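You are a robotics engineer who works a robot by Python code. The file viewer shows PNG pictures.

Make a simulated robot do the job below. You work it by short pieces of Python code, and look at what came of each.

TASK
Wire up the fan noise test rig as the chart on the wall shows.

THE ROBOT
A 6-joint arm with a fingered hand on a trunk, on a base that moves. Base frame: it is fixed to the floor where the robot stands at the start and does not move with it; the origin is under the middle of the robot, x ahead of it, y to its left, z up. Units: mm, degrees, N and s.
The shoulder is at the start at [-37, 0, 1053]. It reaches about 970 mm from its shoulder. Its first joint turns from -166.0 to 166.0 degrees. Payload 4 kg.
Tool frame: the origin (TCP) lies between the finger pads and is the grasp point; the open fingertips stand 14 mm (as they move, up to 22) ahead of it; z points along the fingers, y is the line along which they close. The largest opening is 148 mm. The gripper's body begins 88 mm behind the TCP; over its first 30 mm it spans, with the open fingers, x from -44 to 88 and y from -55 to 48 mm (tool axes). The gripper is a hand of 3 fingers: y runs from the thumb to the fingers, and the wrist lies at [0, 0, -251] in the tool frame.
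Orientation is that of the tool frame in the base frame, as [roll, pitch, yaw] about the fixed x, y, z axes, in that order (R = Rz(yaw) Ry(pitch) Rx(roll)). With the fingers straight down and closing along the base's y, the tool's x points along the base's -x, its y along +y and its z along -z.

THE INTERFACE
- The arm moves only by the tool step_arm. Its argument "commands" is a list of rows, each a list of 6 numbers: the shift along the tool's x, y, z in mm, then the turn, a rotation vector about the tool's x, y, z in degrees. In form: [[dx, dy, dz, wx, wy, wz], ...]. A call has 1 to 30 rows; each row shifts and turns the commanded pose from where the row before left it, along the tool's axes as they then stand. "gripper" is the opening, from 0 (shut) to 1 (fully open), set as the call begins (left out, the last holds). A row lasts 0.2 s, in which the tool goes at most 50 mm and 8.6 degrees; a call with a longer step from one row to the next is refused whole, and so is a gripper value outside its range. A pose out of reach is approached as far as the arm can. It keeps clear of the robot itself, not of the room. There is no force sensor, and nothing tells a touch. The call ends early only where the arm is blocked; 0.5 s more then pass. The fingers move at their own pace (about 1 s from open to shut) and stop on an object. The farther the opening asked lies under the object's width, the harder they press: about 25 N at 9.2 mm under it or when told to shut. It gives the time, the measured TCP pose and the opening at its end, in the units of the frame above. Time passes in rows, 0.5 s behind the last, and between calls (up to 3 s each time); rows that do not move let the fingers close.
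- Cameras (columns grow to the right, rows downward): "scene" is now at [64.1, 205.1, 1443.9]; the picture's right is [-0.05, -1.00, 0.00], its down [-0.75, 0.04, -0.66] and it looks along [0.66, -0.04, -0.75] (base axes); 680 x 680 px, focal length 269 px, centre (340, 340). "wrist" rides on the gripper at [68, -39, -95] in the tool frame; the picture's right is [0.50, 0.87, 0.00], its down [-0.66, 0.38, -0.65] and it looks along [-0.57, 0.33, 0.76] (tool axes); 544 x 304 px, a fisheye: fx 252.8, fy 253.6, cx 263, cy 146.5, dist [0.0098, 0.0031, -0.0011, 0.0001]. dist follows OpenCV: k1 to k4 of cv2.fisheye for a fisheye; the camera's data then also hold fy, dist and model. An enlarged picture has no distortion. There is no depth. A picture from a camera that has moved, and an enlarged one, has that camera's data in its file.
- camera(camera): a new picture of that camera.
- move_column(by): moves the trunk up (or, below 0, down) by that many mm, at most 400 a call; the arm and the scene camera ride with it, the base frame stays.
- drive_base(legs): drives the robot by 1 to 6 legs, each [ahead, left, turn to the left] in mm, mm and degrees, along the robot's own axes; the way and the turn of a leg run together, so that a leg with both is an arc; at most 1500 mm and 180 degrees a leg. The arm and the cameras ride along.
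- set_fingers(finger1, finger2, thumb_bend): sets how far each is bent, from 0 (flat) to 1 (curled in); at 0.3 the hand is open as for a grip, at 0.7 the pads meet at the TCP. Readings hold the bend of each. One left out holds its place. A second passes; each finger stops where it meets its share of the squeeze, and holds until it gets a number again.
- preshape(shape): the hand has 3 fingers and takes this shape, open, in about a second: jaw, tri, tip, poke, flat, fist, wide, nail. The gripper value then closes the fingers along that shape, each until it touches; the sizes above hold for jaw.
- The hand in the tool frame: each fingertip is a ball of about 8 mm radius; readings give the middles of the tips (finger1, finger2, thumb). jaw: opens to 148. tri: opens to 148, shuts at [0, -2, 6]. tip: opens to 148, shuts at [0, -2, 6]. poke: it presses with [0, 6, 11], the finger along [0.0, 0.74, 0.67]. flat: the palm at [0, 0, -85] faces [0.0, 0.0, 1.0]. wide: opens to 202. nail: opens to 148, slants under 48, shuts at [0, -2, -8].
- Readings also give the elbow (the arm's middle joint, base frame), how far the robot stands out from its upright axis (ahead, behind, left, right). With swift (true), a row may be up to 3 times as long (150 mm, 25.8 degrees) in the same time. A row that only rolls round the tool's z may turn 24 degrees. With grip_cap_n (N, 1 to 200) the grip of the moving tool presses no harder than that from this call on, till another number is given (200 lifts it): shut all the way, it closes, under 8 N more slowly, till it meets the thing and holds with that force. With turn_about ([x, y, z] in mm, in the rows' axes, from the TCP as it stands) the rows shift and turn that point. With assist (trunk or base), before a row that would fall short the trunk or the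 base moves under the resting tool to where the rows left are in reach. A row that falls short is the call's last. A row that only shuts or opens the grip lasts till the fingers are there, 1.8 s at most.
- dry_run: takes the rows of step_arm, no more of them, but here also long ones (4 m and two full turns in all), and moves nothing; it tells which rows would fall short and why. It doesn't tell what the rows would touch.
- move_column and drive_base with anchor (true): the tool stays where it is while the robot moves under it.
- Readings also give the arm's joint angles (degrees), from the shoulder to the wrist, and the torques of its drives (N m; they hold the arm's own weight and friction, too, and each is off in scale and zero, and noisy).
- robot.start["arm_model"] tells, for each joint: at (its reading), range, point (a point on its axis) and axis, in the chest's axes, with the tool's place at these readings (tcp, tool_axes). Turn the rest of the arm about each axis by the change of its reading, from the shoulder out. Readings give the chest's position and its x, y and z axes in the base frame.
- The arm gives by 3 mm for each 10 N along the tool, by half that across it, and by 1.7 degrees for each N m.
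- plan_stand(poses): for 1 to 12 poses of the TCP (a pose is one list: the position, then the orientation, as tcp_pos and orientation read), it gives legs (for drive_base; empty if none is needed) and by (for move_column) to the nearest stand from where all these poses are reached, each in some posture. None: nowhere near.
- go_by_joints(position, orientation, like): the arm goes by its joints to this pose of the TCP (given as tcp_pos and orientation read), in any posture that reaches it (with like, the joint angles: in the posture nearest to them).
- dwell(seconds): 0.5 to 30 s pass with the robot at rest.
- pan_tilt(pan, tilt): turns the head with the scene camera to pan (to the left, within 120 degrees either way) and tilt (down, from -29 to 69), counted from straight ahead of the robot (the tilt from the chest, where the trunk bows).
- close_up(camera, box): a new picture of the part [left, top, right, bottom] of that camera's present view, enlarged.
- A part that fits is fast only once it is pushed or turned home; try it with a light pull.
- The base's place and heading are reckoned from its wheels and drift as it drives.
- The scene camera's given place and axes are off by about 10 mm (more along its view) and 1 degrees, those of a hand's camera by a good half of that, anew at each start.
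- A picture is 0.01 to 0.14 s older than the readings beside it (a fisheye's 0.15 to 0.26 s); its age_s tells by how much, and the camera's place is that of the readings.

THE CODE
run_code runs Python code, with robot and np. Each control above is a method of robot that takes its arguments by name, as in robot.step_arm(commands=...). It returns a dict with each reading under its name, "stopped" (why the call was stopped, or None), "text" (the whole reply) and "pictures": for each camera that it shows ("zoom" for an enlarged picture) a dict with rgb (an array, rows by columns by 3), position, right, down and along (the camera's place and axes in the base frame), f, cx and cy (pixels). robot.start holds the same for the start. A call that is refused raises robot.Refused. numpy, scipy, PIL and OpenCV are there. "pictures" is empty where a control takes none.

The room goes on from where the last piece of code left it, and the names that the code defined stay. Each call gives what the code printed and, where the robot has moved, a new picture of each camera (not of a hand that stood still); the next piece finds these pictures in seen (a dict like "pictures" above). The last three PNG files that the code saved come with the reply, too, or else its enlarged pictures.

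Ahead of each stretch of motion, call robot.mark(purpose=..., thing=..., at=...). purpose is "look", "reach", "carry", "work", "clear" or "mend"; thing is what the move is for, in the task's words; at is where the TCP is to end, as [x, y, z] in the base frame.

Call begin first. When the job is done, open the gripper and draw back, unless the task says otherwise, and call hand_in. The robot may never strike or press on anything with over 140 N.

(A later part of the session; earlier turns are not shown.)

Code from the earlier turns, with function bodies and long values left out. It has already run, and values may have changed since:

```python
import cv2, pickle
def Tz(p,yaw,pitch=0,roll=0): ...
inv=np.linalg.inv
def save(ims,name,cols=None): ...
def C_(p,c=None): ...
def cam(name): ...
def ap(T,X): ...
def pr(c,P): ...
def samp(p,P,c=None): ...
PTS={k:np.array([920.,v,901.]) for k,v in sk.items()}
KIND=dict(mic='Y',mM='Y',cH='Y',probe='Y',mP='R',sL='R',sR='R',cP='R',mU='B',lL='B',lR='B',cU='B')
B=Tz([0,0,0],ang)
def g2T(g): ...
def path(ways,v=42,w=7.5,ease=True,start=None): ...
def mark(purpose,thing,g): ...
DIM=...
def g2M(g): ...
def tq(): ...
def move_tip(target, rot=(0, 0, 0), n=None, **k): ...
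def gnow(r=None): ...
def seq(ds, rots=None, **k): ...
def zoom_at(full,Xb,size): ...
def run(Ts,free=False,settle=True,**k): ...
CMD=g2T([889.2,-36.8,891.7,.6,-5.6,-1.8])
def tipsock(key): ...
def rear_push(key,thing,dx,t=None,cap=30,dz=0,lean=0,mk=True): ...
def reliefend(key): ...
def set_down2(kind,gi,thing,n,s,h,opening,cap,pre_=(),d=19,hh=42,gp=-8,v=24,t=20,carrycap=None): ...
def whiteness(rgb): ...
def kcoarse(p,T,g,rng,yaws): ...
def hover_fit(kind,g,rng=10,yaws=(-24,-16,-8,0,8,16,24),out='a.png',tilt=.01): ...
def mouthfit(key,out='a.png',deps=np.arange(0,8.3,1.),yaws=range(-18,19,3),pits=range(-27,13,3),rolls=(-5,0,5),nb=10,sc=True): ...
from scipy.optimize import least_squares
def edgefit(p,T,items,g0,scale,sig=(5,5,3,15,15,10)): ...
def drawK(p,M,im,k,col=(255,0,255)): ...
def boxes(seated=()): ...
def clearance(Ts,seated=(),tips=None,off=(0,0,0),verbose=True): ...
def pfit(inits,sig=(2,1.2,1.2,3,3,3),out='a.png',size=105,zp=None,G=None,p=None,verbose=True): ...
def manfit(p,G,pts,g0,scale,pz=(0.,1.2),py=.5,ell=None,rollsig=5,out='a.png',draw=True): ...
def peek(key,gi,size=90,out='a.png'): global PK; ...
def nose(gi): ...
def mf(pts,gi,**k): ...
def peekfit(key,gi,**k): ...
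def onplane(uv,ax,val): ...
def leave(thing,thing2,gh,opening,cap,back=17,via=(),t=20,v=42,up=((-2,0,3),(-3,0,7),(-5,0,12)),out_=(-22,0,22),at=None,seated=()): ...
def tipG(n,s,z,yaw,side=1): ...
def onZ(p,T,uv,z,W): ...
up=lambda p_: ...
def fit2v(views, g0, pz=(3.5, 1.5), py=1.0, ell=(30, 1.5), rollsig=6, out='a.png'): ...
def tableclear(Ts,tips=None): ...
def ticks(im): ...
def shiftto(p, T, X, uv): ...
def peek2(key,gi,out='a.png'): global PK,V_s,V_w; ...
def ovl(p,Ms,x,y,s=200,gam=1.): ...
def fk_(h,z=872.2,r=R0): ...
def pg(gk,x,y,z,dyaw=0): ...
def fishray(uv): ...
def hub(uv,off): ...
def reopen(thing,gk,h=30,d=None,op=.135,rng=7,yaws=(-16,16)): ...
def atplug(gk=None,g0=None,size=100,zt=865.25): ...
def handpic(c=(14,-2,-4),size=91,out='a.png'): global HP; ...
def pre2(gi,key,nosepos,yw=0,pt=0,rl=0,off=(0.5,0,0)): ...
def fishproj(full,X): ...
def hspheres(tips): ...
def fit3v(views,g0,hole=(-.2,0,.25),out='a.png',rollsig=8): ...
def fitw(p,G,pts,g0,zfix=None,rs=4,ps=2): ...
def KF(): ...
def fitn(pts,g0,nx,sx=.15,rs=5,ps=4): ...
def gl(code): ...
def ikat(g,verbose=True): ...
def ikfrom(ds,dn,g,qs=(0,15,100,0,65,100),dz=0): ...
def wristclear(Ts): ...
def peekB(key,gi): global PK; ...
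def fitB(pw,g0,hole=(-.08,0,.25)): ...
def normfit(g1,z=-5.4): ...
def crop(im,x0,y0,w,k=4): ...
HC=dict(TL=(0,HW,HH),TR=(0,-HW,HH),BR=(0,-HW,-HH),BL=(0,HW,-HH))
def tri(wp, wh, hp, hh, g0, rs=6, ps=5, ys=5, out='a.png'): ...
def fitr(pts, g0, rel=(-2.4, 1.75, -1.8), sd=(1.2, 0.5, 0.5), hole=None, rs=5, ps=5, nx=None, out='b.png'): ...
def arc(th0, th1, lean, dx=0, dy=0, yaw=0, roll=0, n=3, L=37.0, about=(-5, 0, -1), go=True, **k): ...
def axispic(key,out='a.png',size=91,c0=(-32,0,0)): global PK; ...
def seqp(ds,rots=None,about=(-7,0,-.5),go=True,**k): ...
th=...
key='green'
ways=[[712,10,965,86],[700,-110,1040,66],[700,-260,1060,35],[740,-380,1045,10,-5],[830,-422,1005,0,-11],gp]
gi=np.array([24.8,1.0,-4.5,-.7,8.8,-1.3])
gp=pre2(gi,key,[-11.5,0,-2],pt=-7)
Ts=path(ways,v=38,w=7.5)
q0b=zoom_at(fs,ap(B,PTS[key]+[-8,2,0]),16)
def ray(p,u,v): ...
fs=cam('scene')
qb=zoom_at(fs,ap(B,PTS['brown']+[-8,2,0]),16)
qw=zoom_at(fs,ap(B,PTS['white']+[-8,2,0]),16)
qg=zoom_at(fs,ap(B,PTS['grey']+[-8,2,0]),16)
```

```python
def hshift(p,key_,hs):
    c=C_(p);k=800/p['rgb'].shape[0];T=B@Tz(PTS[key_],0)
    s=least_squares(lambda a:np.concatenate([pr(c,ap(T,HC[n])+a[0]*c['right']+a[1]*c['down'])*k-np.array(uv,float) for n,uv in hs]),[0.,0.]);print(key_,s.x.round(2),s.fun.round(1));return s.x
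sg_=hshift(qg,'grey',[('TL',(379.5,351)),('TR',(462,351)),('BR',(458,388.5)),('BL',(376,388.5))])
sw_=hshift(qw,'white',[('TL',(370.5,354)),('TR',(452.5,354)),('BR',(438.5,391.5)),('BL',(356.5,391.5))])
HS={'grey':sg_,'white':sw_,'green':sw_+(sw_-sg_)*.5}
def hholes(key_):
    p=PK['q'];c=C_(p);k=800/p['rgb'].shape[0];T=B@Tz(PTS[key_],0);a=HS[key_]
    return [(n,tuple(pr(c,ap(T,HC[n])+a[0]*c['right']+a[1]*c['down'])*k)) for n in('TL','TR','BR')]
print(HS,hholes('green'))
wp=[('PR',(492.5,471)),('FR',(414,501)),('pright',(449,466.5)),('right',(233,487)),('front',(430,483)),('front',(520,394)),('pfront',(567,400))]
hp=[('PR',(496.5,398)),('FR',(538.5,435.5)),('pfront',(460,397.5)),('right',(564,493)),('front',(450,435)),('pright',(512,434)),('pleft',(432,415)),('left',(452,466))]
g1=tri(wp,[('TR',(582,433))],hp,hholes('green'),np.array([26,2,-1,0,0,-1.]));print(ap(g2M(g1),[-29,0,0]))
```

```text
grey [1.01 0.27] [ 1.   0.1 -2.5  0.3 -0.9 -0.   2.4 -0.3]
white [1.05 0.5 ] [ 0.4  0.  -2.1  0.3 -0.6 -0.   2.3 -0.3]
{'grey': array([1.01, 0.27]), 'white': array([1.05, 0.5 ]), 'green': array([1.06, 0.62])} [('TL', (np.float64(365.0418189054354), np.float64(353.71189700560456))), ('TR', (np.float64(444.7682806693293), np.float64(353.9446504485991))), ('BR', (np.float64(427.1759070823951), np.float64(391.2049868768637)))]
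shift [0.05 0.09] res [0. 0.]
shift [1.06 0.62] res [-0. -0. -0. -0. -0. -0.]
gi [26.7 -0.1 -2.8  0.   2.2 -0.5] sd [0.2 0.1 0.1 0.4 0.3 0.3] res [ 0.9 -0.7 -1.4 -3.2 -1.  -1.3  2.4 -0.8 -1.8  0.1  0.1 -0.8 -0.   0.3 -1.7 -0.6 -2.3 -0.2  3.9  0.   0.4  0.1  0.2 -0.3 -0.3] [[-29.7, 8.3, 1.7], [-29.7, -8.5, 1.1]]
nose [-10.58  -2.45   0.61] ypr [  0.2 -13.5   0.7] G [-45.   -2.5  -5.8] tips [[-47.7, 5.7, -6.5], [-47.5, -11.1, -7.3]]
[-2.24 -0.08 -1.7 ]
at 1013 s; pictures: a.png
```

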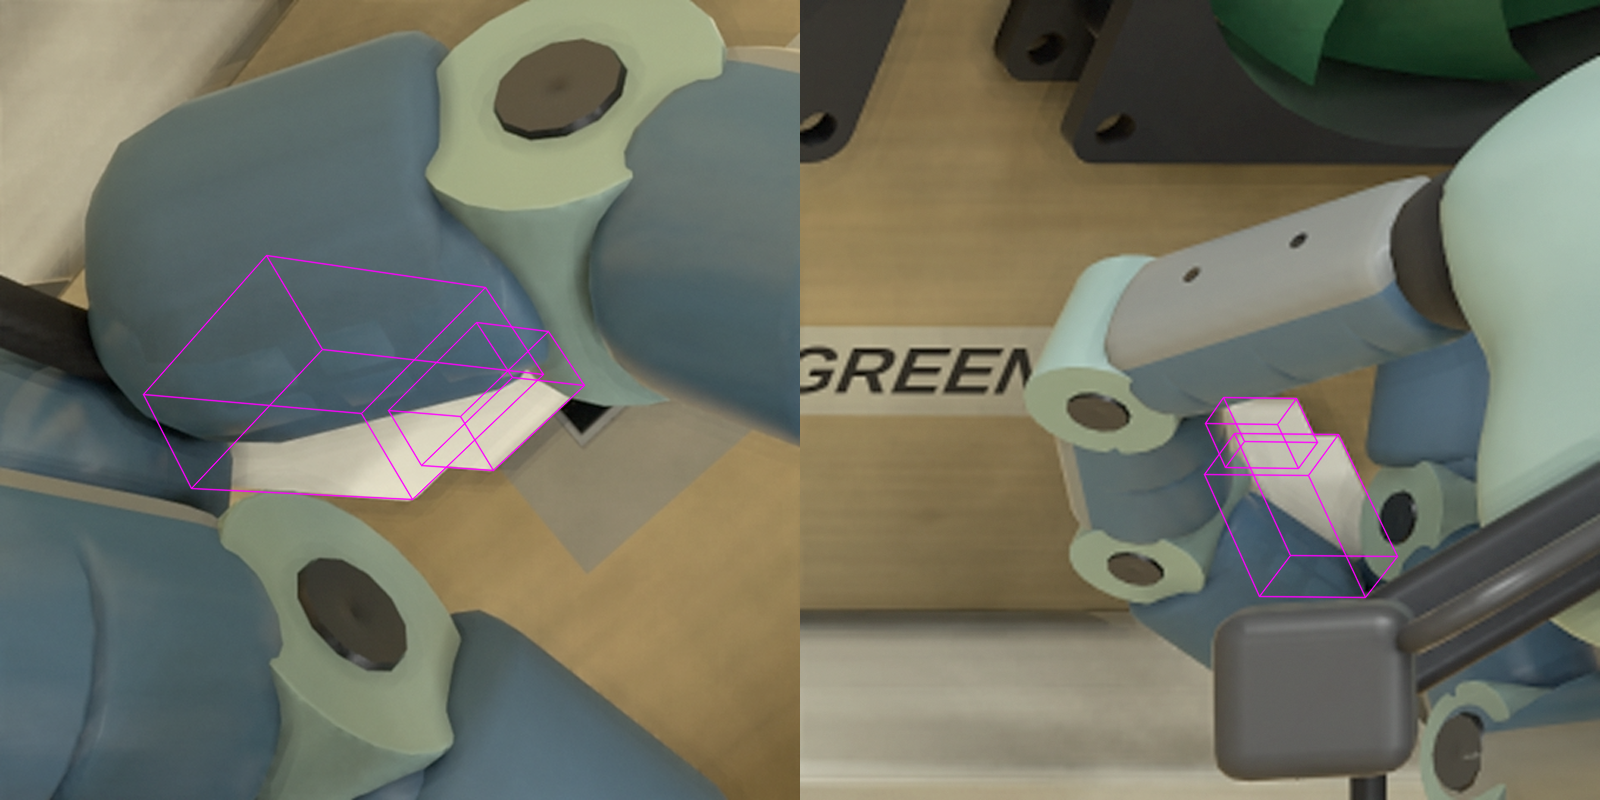

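```python
def rect(p,key_,x,y0,y1,z0,z1,sh,res=.1):
    c=C_(p);T=B@Tz(PTS[key_],0);Y,Zz=np.meshgrid(np.arange(y0,y1,-res),np.arange(z0,z1,-res));P=ap(T,np.stack([np.full_like(Y,x),Y,Zz],-1))+sh[0]*c['right']+sh[1]*c['down'];return samp(p,P),Y,Zz
for k_,p_ in(('grey',qg),('white',qw),('green',PK['q'])):
    im,Y,Zz=rect(p_,k_,0,48,28,12,-12,HS[k_]);g_=im.astype(float)[...,2].mean(1);d=np.gradient(g_);z=Zz[:,0]
    def cen(lo,hi,sg):
        m=(z>lo)&(z<hi);w=np.maximum(0,sg*d[m]);w=np.where(w>.4*w.max(),w,0);return (w*z[m]).sum()/w.sum()
    im2,Y2,Z2=rect(p_,k_,-25,50,20,60,42,HS[k_]);g2=im2.astype(float)[...,0];col=g2[:,150:250].mean(1);d2=np.gradient(col);w=np.maximum(0,d2);w=np.where(w>.4*w.max(),w,0)
    print(k_,'label',cen(5.5,9,1).round(2),cen(-9,-5.5,-1).round(2),'fan edge',((w*Z2[:,0]).sum()/w.sum()).round(2))
    globals()['im_'+k_]=im2
save([im_grey,im_white,im_green],'a.png',1)
```

```text
grey label 6.93 -7.11 fan edge 45.94
white label 7.05 -7.01 fan edge 46.04
green label 7.1 -6.93 fan edge 46.11
at 1013 s; pictures: a.png
```

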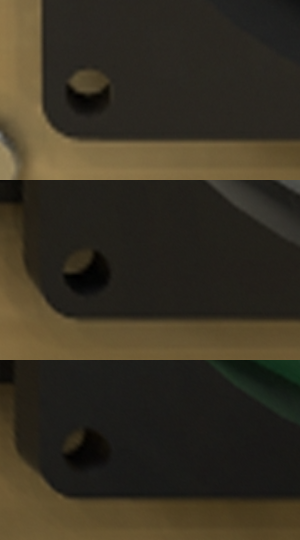

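```python
full=PK['full'];T=B@inv(PK['E'])@Tz(PTS[key],0)
p_=zoom_at(full,ap(T,[-25,44,50]),91);im=up(p_);c=C_(p_);k=800/p_['rgb'].shape[0]
for (x,z),col in(((-25,46),(255,0,255)),((-22.4,48),(0,255,255)),((-27.6,44),(255,255,0))):
    for P in([[x,46,z],[x,-46,z]],[[x,46,z],[x,46,140]]):
        u=pr(c,ap(T,np.array(P,float)))*k;cv2.line(im,tuple(u[0].astype(int)),tuple(u[1].astype(int)),col,1)
save(im,'a.png')
gi=g1+np.array([-.6,.36,.36,0,0,0]);nose(gi)
for th_ in(9,11,13.5):
    g=pre2(gi,key,[2.5,0,0],pt=-th_);print(th_,g.round(1),end=' ');clearance([g2T(g)])
```

```text
nose [-11.26  -2.1    0.8 ] ypr [  0.2 -13.5   0.7] G [-45.   -2.5  -5.8] tips [[-47.7, 5.7, -6.5], [-47.5, -11.1, -7.3]]
9 [ 922.6 -422.1  990.1   -0.   -11.2    0.5] {'board': (18.9, 0, 4), 'fan_white': (16.1, 0, 9), 'fan_green': (-0.1, 0, 9)}
11 [ 922.8 -422.1  988.9   -0.   -13.2    0.5] {'board': (19.5, 0, 4), 'fan_white': (17.0, 0, 9), 'fan_green': (1.7, 0, 9)}
13.5 [ 923.  -422.1  987.4   -0.   -15.7    0.5] {'board': (20.1, 0, 4), 'fan_white': (18.1, 0, 9), 'fan_green': (4.0, 0, 9)}
at 1013 s; pictures: a.png
```

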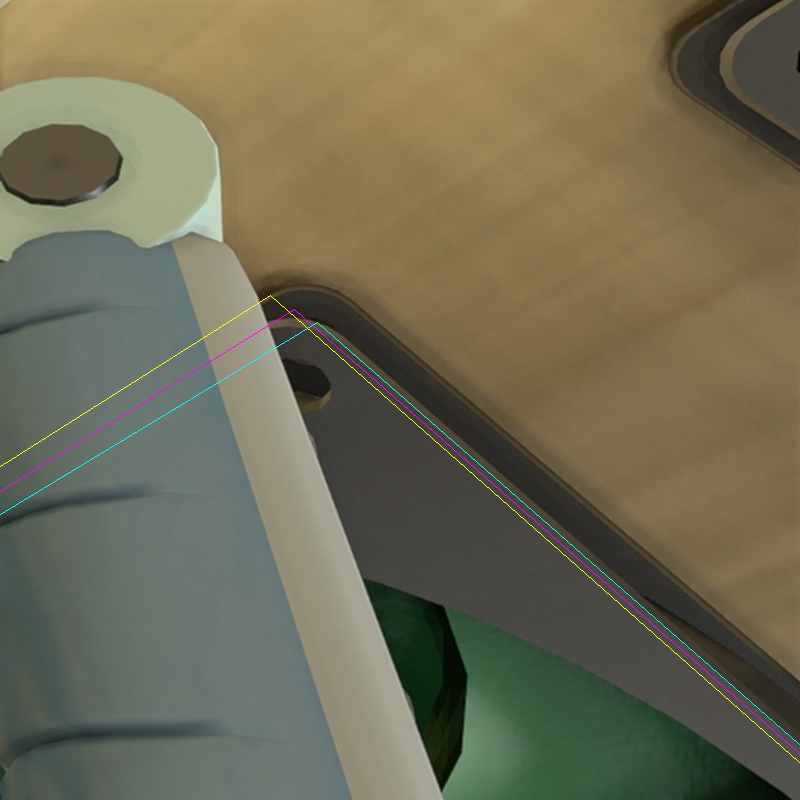

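```python
def boxes(seated=()):
    Bx={'ctrl':([920,-470,861],[1000,-95,951]),'board':([954.7,-490,951],[975,0,1160])}
    for k in('grey','brown','white','green'):Bx['fan_'+k]=([929.7,PTS[k][1]-45,1040],[955,PTS[k][1]+45,1132])
    for k in seated:
        D=DIM[KIND[k]];P=PTS[k];Bx[k]=(P+[-D['L'],-D['W']/2,-D['H']/2],P+[0,D['W']/2,D['H']/2]);Bx[k+'r']=(P+[-D['L']-7.5,-3,-3],P+[0,3,3])
    return Bx
mark('work',th,gnow()+[26,2,8,0,-17,0])
move_tip([-2.2,-0.1,0.0],rot=(-.3,.5,0),n=2,grip_cap_n=24);tq()
peek2(key,gi)
save([crop(up(PK['p']),370,320,200),crop(up(PK['q']),360,320,200)],'b.png')
clearance([CMD]);
```

```text
move [ 9.    1.97 -0.51]
t 1014.1 G [ 918.4 -421.3  988.2    0.6  -15.3    0.9] read-cmd [ 0.4 -0.6 -2.  -0.  -0.  -0. ] q [ 23  23  77  29  40 -40] tips [[8.2, 3.3, -10.9], [-8.6, 3.1, -10.5], [-0.4, 28.0, -41.5]] [0.75, 0.75, 1.0]
tq [  1.58 -19.65  -8.19   0.35  -0.42   0.07]
nose [-2.11  0.44 -0.28] ypr [  0.3 -13.2   0.2] G [-35.9  -0.1  -6.7] tips [[-38.6, 8.1, -7.5], [-38.4, -8.7, -8.1]]
{'board': (24.2, 0, 19), 'fan_white': (19.7, 0, 9), 'fan_green': (6.1, 0, 24)}
at 1014 s; pictures: scene, wrist, a.png, b.png
```

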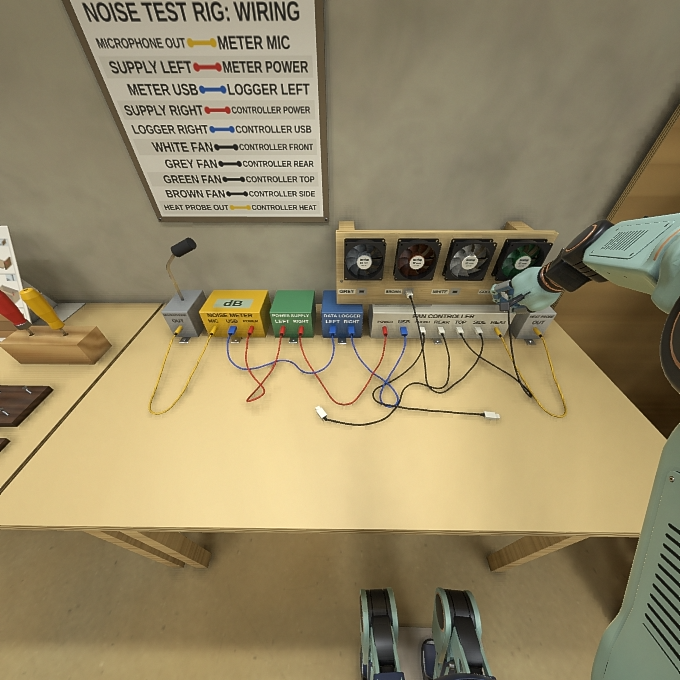

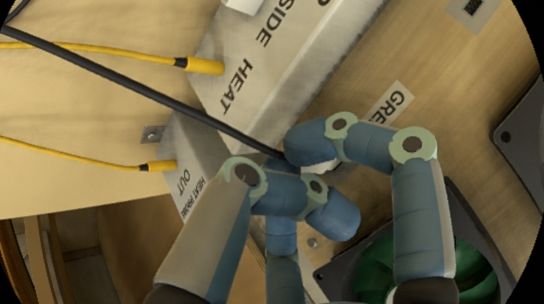

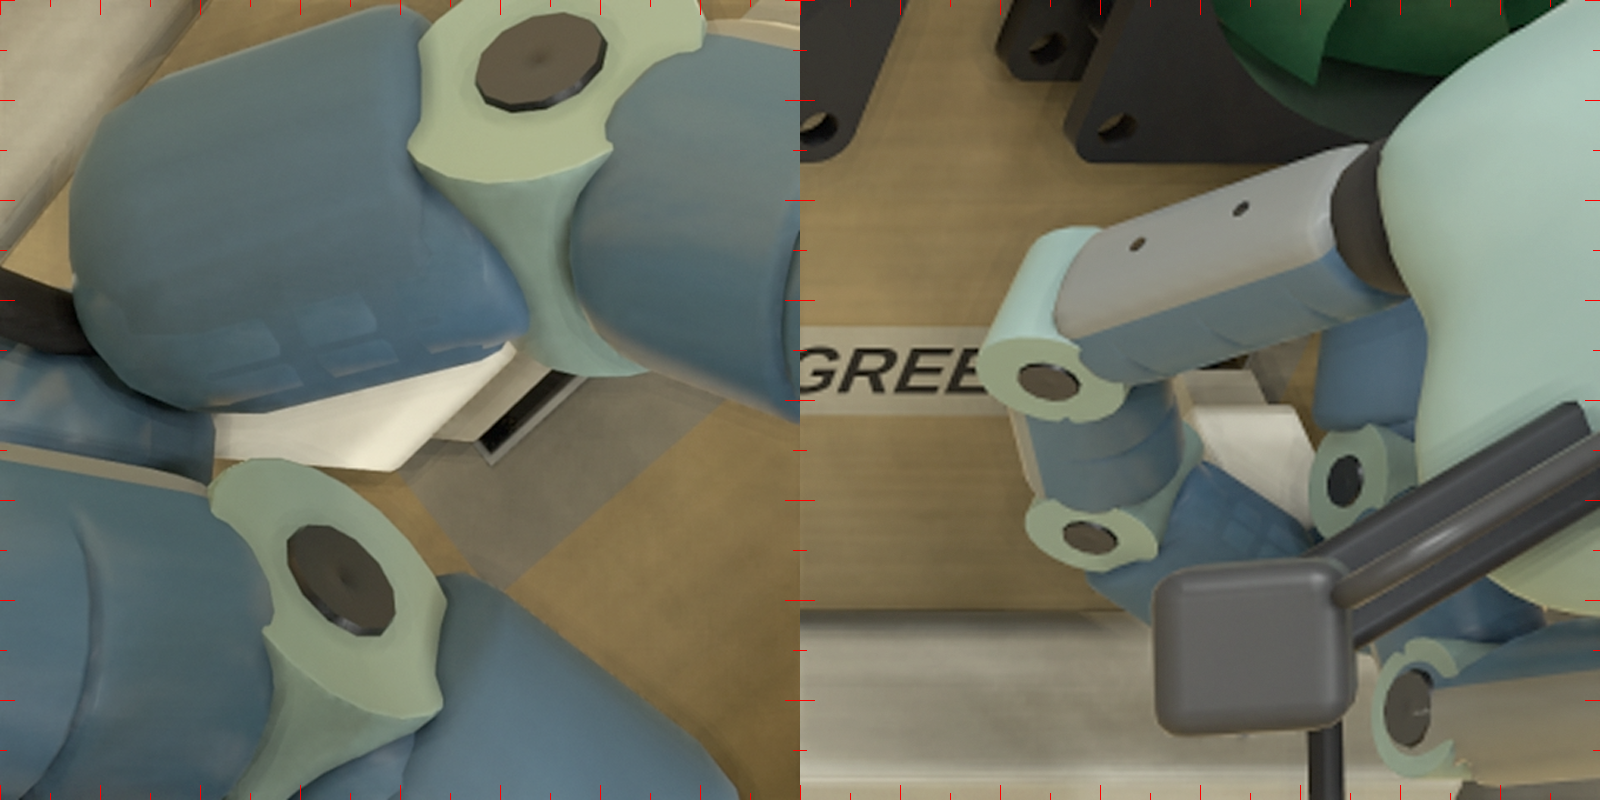

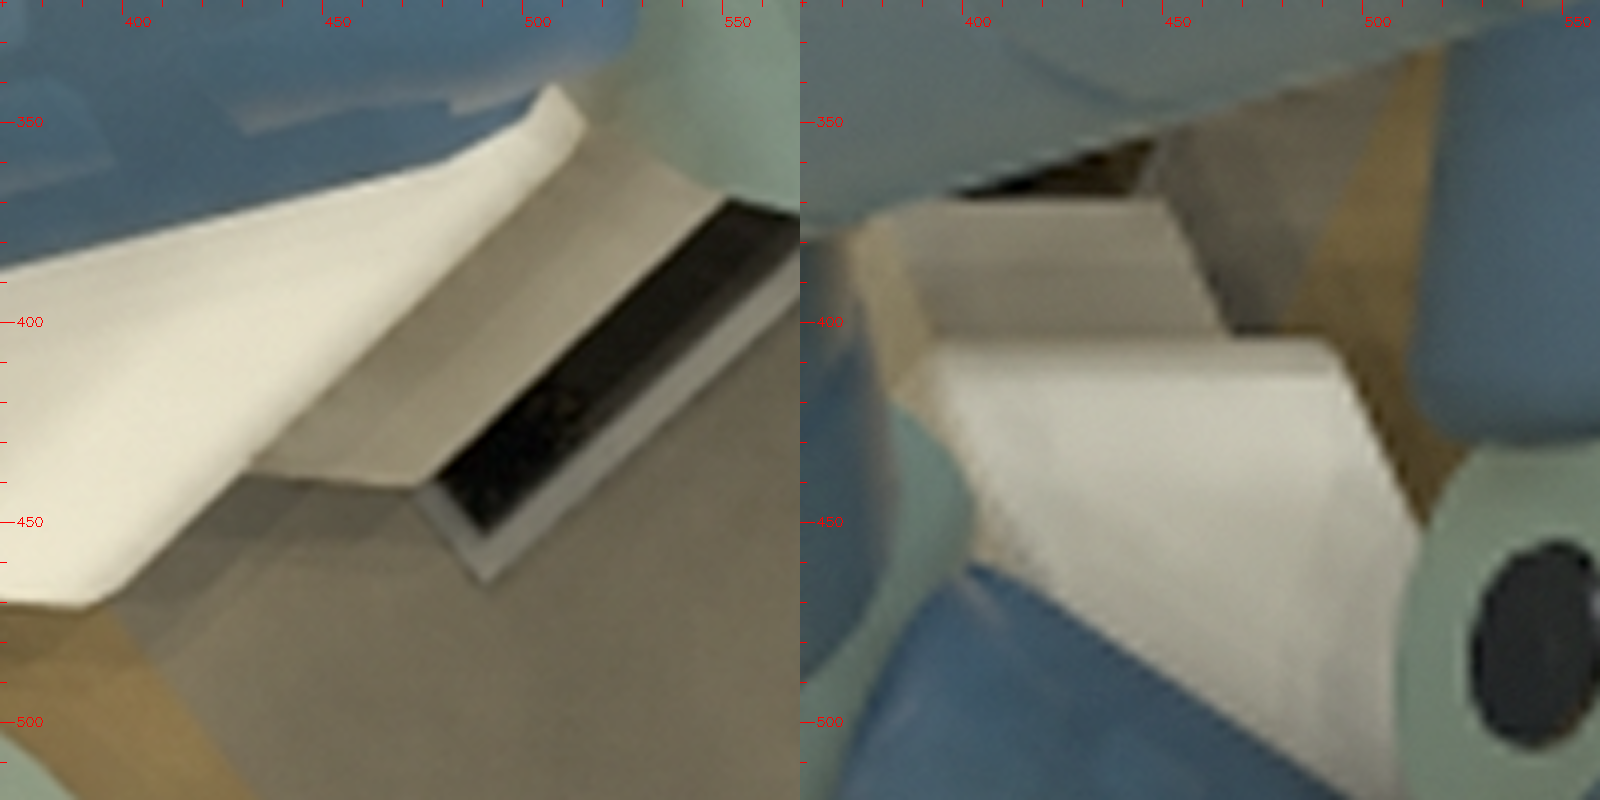

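```python
wp=[('PR',(474.5,441.5)),('FR',(394,472)),('pright',(433,437.5)),('right',(216,457)),('front',(415,452)),('front',(510,358)),('pfront',(551,369))]
hp=[('PR',(450.5,369)),('FR',(492,404.5)),('pfront',(402,369)),('right',(515,451)),('front',(410,404.5)),('pright',(467,402)),('pleft',(387,387)),('left',(408,440))]
print(hholes('green'))
g1=tri(wp,[('TR',(490.5,453.5))],hp,hholes('green'),gi);print(ap(g2M(g1),[-29,0,0]))
print(onplane((474.5,441.5),0,0),onplane((490.5,453.5),0,0))
```

```text
[('TL', (np.float64(366.27141766746826), np.float64(353.2267155048132))), ('TR', (np.float64(445.9973549618821), np.float64(353.45914772747125))), ('BR', (np.float64(428.4082284296528), np.float64(390.7201800620654)))]
shift [-0.09  0.13] res [-0. -0.]
shift [1.06 0.62] res [-0.  0. -0.  0. -0.  0.]
gi [27.  -0.6 -3.   1.4  1.1  0.8] sd [0.2 0.1 0.1 0.4 0.3 0.3] res [-1.8  2.2 -4.6 -1.2 -5.2 -6.2  5.6  0.8 -3.2 -3.6 -2.6 -3.8 -0.8 -3.8  4.5 -1.1  3.5  1.2  3.7  0.3 -0.2  0.2  0.2 -0.1 -0. ] [[-29.7, 9.6, 2.2], [-30.1, -7.2, 2.0]]
nose [-1.18 -0.26 -0.42] ypr [  1.8 -14.3   1.1] G [-35.9  -0.1  -6.7] tips [[-38.6, 8.1, -7.5], [-38.4, -8.7, -8.1]]
[-1.99 -1.33 -2.44]
[ 0.   -5.98  1.52] [ 0.   -5.57  2.98]
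at 1014 s; pictures: a.png
```

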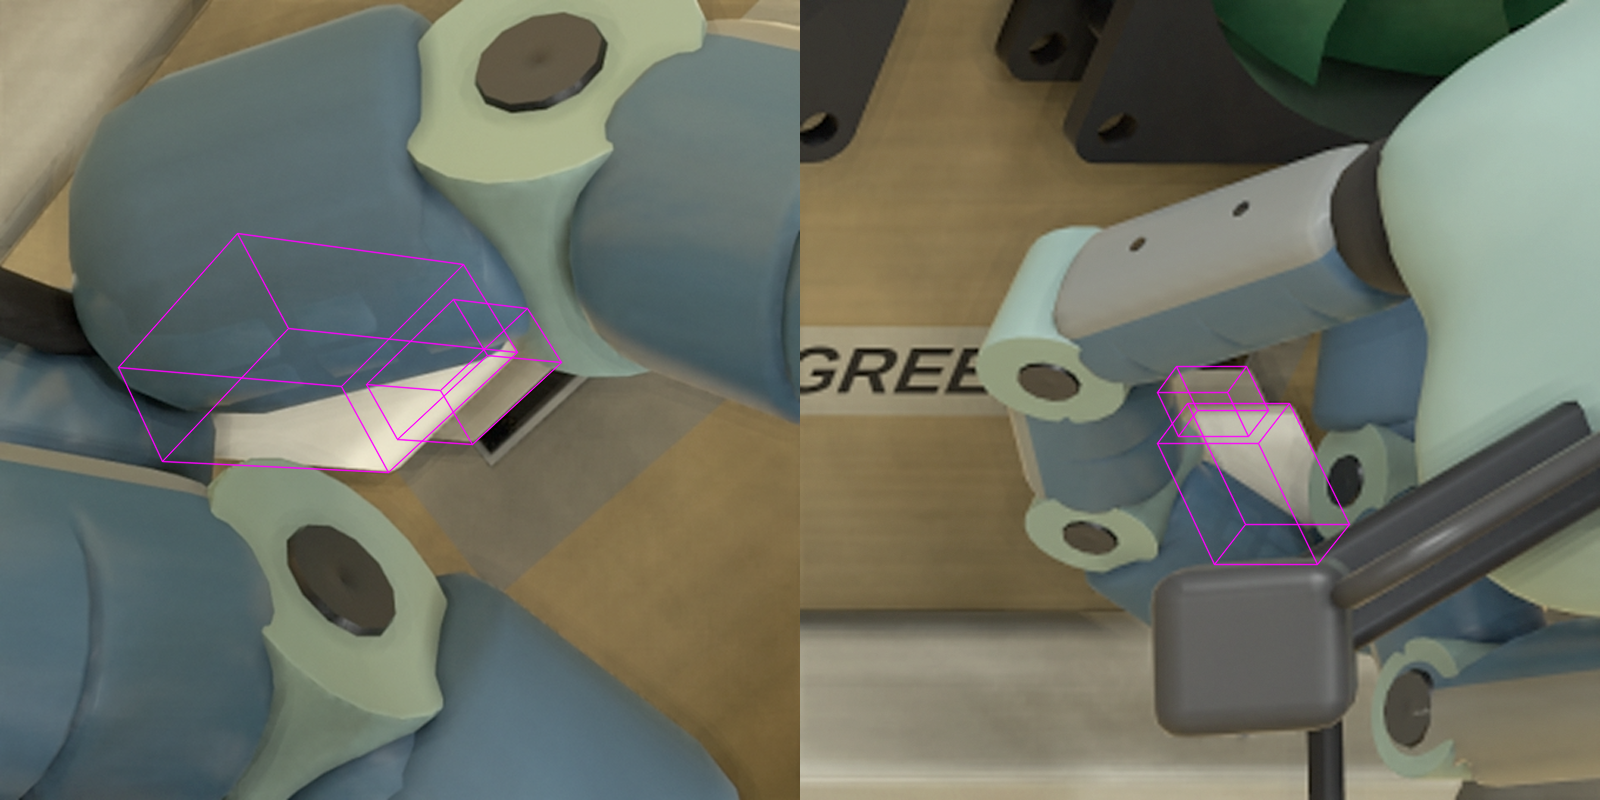

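```python
peek2(key,gi)
save([crop(up(PK['p']),370,320,200),crop(up(PK['q']),360,320,200)],'b.png')
```

```text
nose [-2.11  0.44 -0.28] ypr [  0.3 -13.2   0.2] G [-35.9  -0.1  -6.7] tips [[-38.6, 8.1, -7.5], [-38.4, -8.7, -8.1]]
at 1014 s; pictures: a.png, b.png
```

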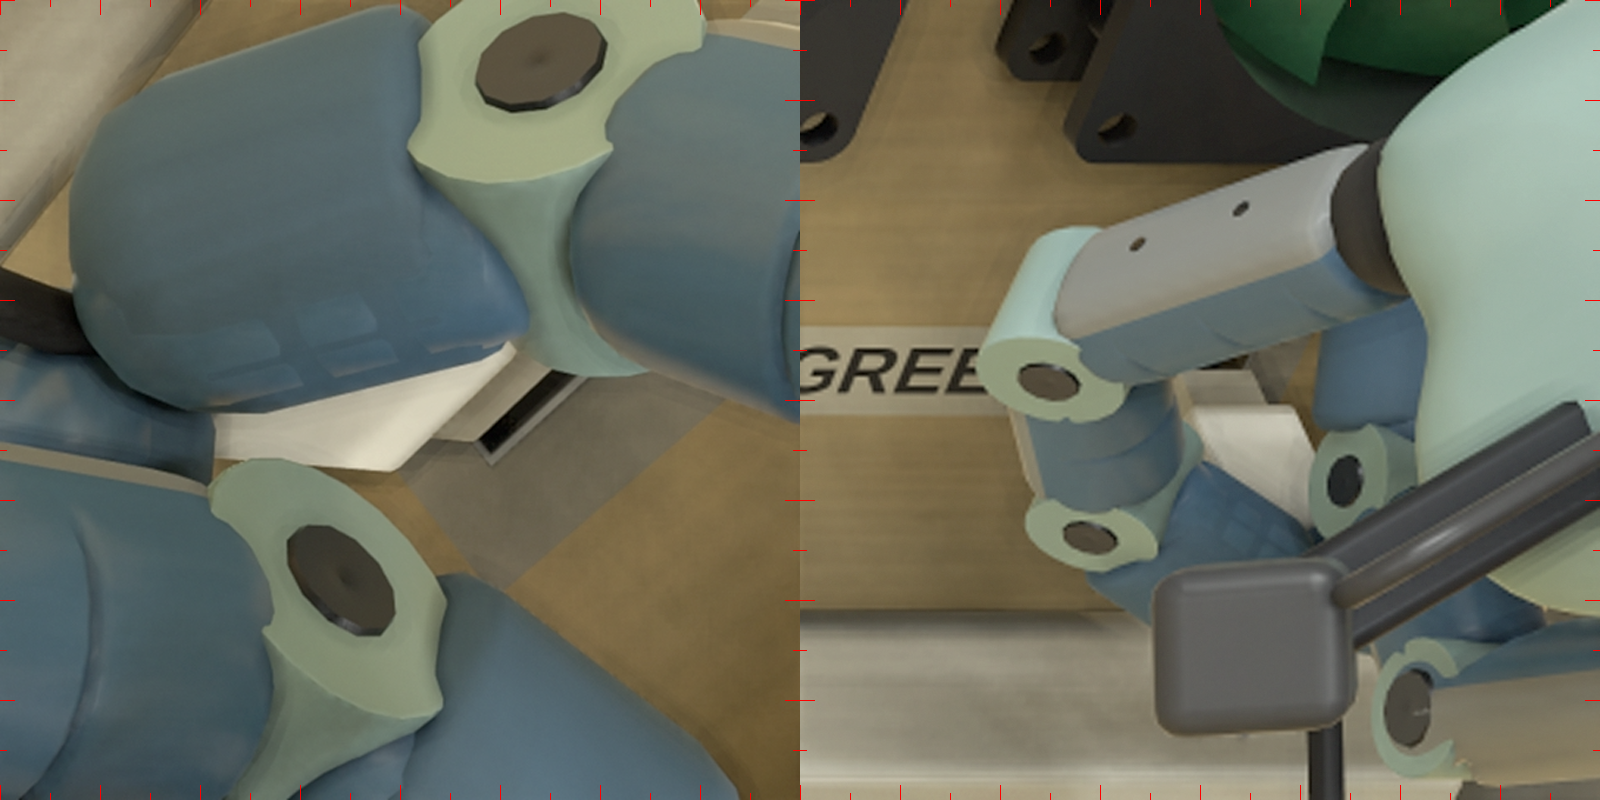

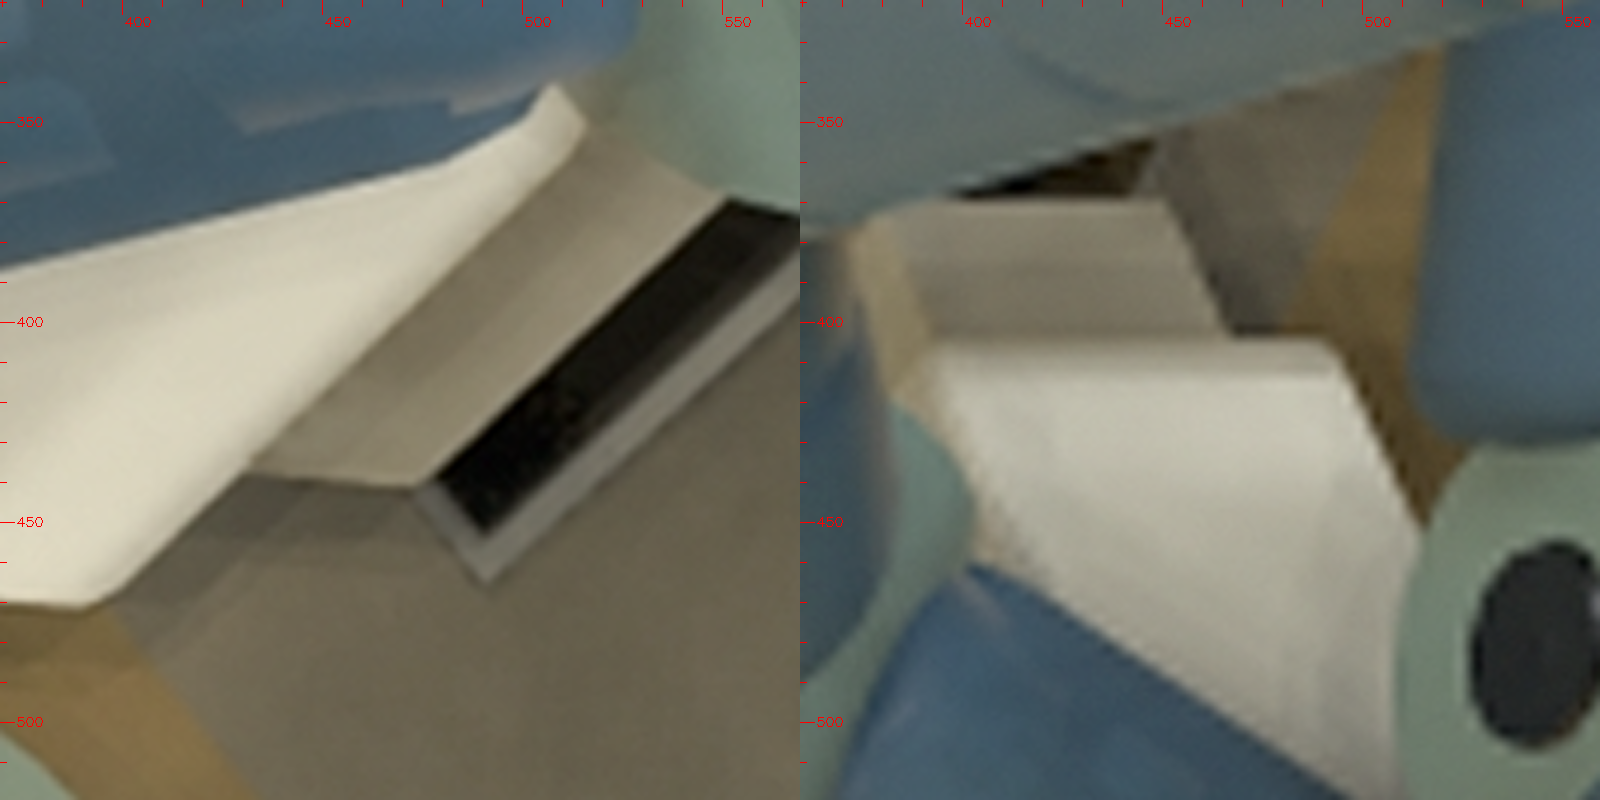

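```python
def ray2(p,T,uv,ref,refX):
    c=C_(p);k=800/p['rgb'].shape[0];Ti=inv(T)
    def on(uv,x):
        a=least_squares(lambda a:pr(c,ap(T,[x,a[0],a[1]]))*k-np.array(uv,float),[0.,0.]).x;return a
    off=np.array(refX)-on(ref,0);a0=on(uv,0)+off;a1=on(uv,-1)+off;return a0,a1-a0
Tw=B@inv(PK['E'])@Tz(PTS[key],0);Th=B@Tz(PTS[key],0)
for nm,uw,uh in(('PR',(474.5,441.5),(450.5,369)),('FR',(394,472),(492,404.5))):
    a,da=ray2(PK['p'],Tw,uw,(490.5,453.5),(-5.52,2.95));b,db=ray2(PK['q'],Th,uh,(447.8,353.5),(-5.52,2.95))
    print(nm,a,da,b,db);d=(b[1]-a[1])/(da[1]-db[1]);print('d',d,a+d*da,b+d*db)
```

```text
PR [-5.93  1.49] [0.53 0.24] [-6.88  0.51] [0.7  0.62]
d 2.5748515407502106 [-4.56  2.1 ] [-5.09  2.1 ]
FR [-12.99  -1.01] [0.58 0.26] [-14.83  -5.12] [0.71 0.63]
d 10.962087761248382 [-6.61  1.79] [-7.06  1.79]
at 1014 s; pictures: none, as the robot has not moved
```

```python
seq([[1.0,-.3,.4],[1.6,0,0],[1.5,0,0]]);tq()
peek2(key,gi)
save([crop(up(PK['p']),370,320,200),crop(up(PK['q']),360,320,200)],'b.png')
clearance([CMD]);
```

```text
t 1015.2 G [ 922.5 -421.6  988.6    0.6  -15.3    0.9] read-cmd [-0.8  0.5 -3.1 -0.  -0.  -0. ] q [ 23  23  76  29  40 -40] tips [[8.2, 3.3, -10.9], [-8.6, 3.1, -10.5], [-0.4, 28.0, -41.5]] [0.75, 0.75, 1.0]
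tq [  1.26 -21.04  -8.3    0.48  -0.74   0.02]
nose [ 1.78 -0.12 -0.14] ypr [  0.3 -13.2   0.2] G [-32.   -0.6  -6.6] tips [[-34.7, 7.6, -7.3], [-34.5, -9.2, -7.9]]
{'board': (20.1, 0, 19), 'fan_white': (18.0, 0, 9), 'fan_green': (2.6, 0, 9)}
at 1015 s; pictures: scene, wrist, a.png, b.png
```

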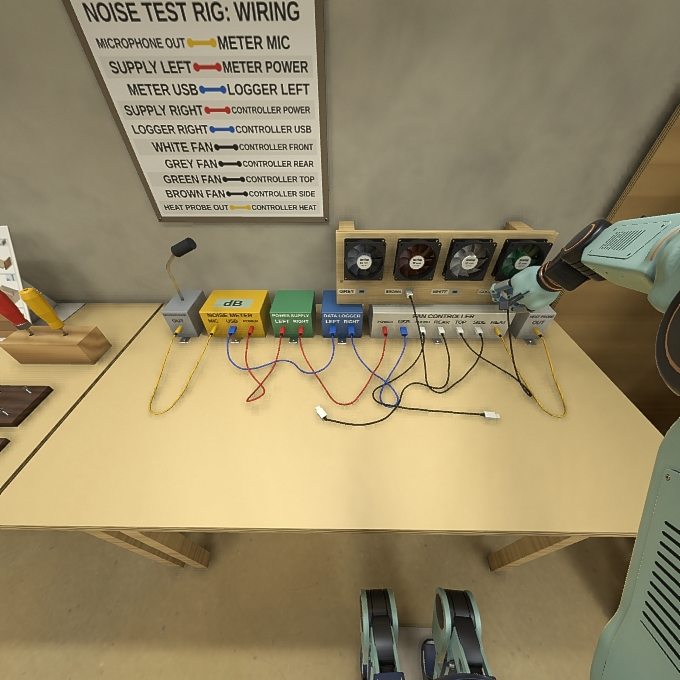

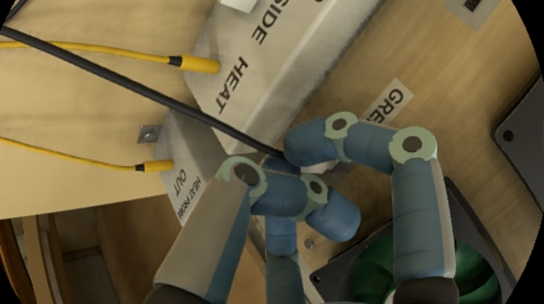

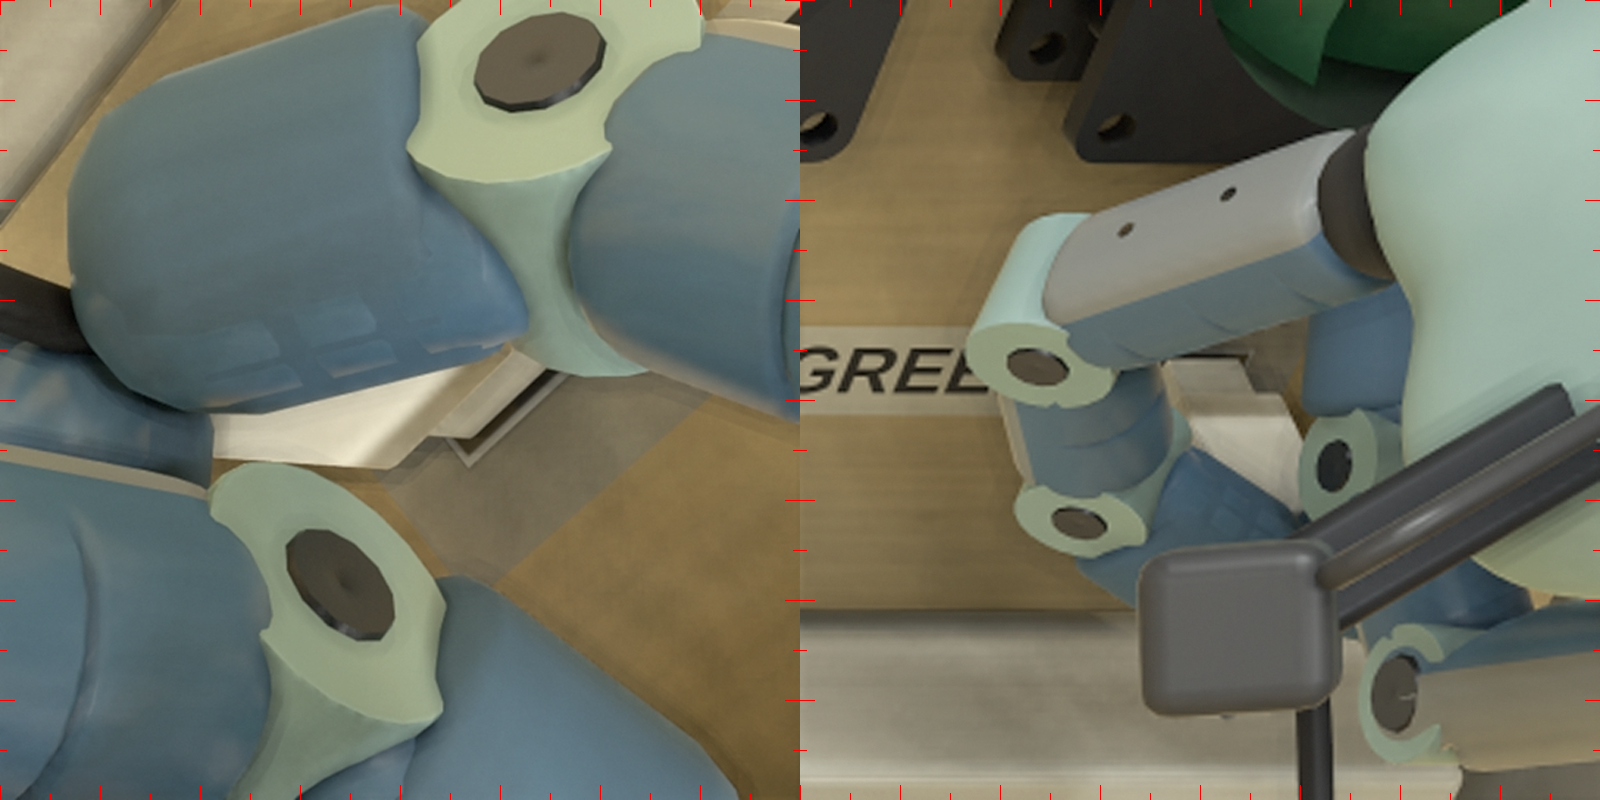

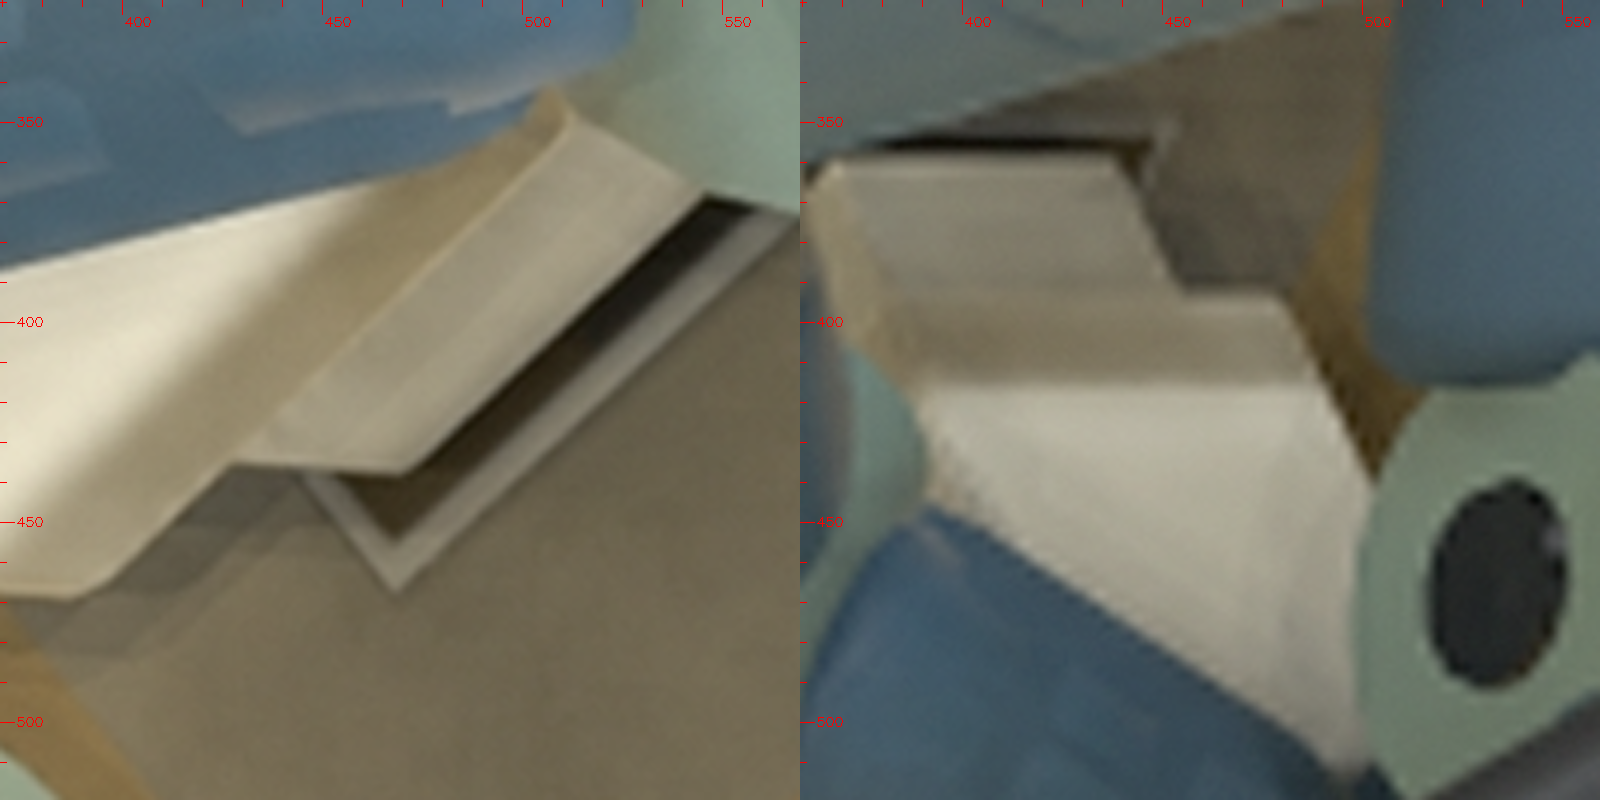

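```python
arc(13.5,-.5,-10,dx=1.6,dy=.3,n=5,about=(-3.5,0,-1.2),grip_cap_n=26)
peek2(key,gi)
save([crop(up(PK['q']),360,320,200)],'b.png')
```

```text
[2.6, 3.0, 3.5, 4.3, 4.5, 4.7]
sim ok True n 5 end [ 24.  20.  85.  48.  30. -58.   0.] min [ 23.  20.  75.  29.  30. -58.   0.] max [ 24.  23.  85.  48.  40. -39.   0.] min|J6| 30.0 maxstep [0. 1. 2. 5. 2. 5.]
t 1016.7 G [ 922.7 -421.3  998.1    0.6  -25.3    0.8] read-cmd [-0.9 -0.5 -2.6  0.   0.2 -0.2] q [ 24  20  85  48  30 -58] tips [[8.5, 2.0, -11.8], [-8.6, 2.2, -12.2], [-0.4, 28.0, -41.5]] [0.75, 0.75, 1.0]
tq [  1.13 -21.04  -9.5    0.56  -0.59   0.11]
nose [ 0.52  0.12 14.28] ypr [  0.3 -22.9   0.1] G [-31.6  -0.4   2.2] tips [[-35.8, 8.1, 0.7], [-35.8, -9.0, 1.0]]
at 1017 s; pictures: scene, wrist, a.png, b.png
```

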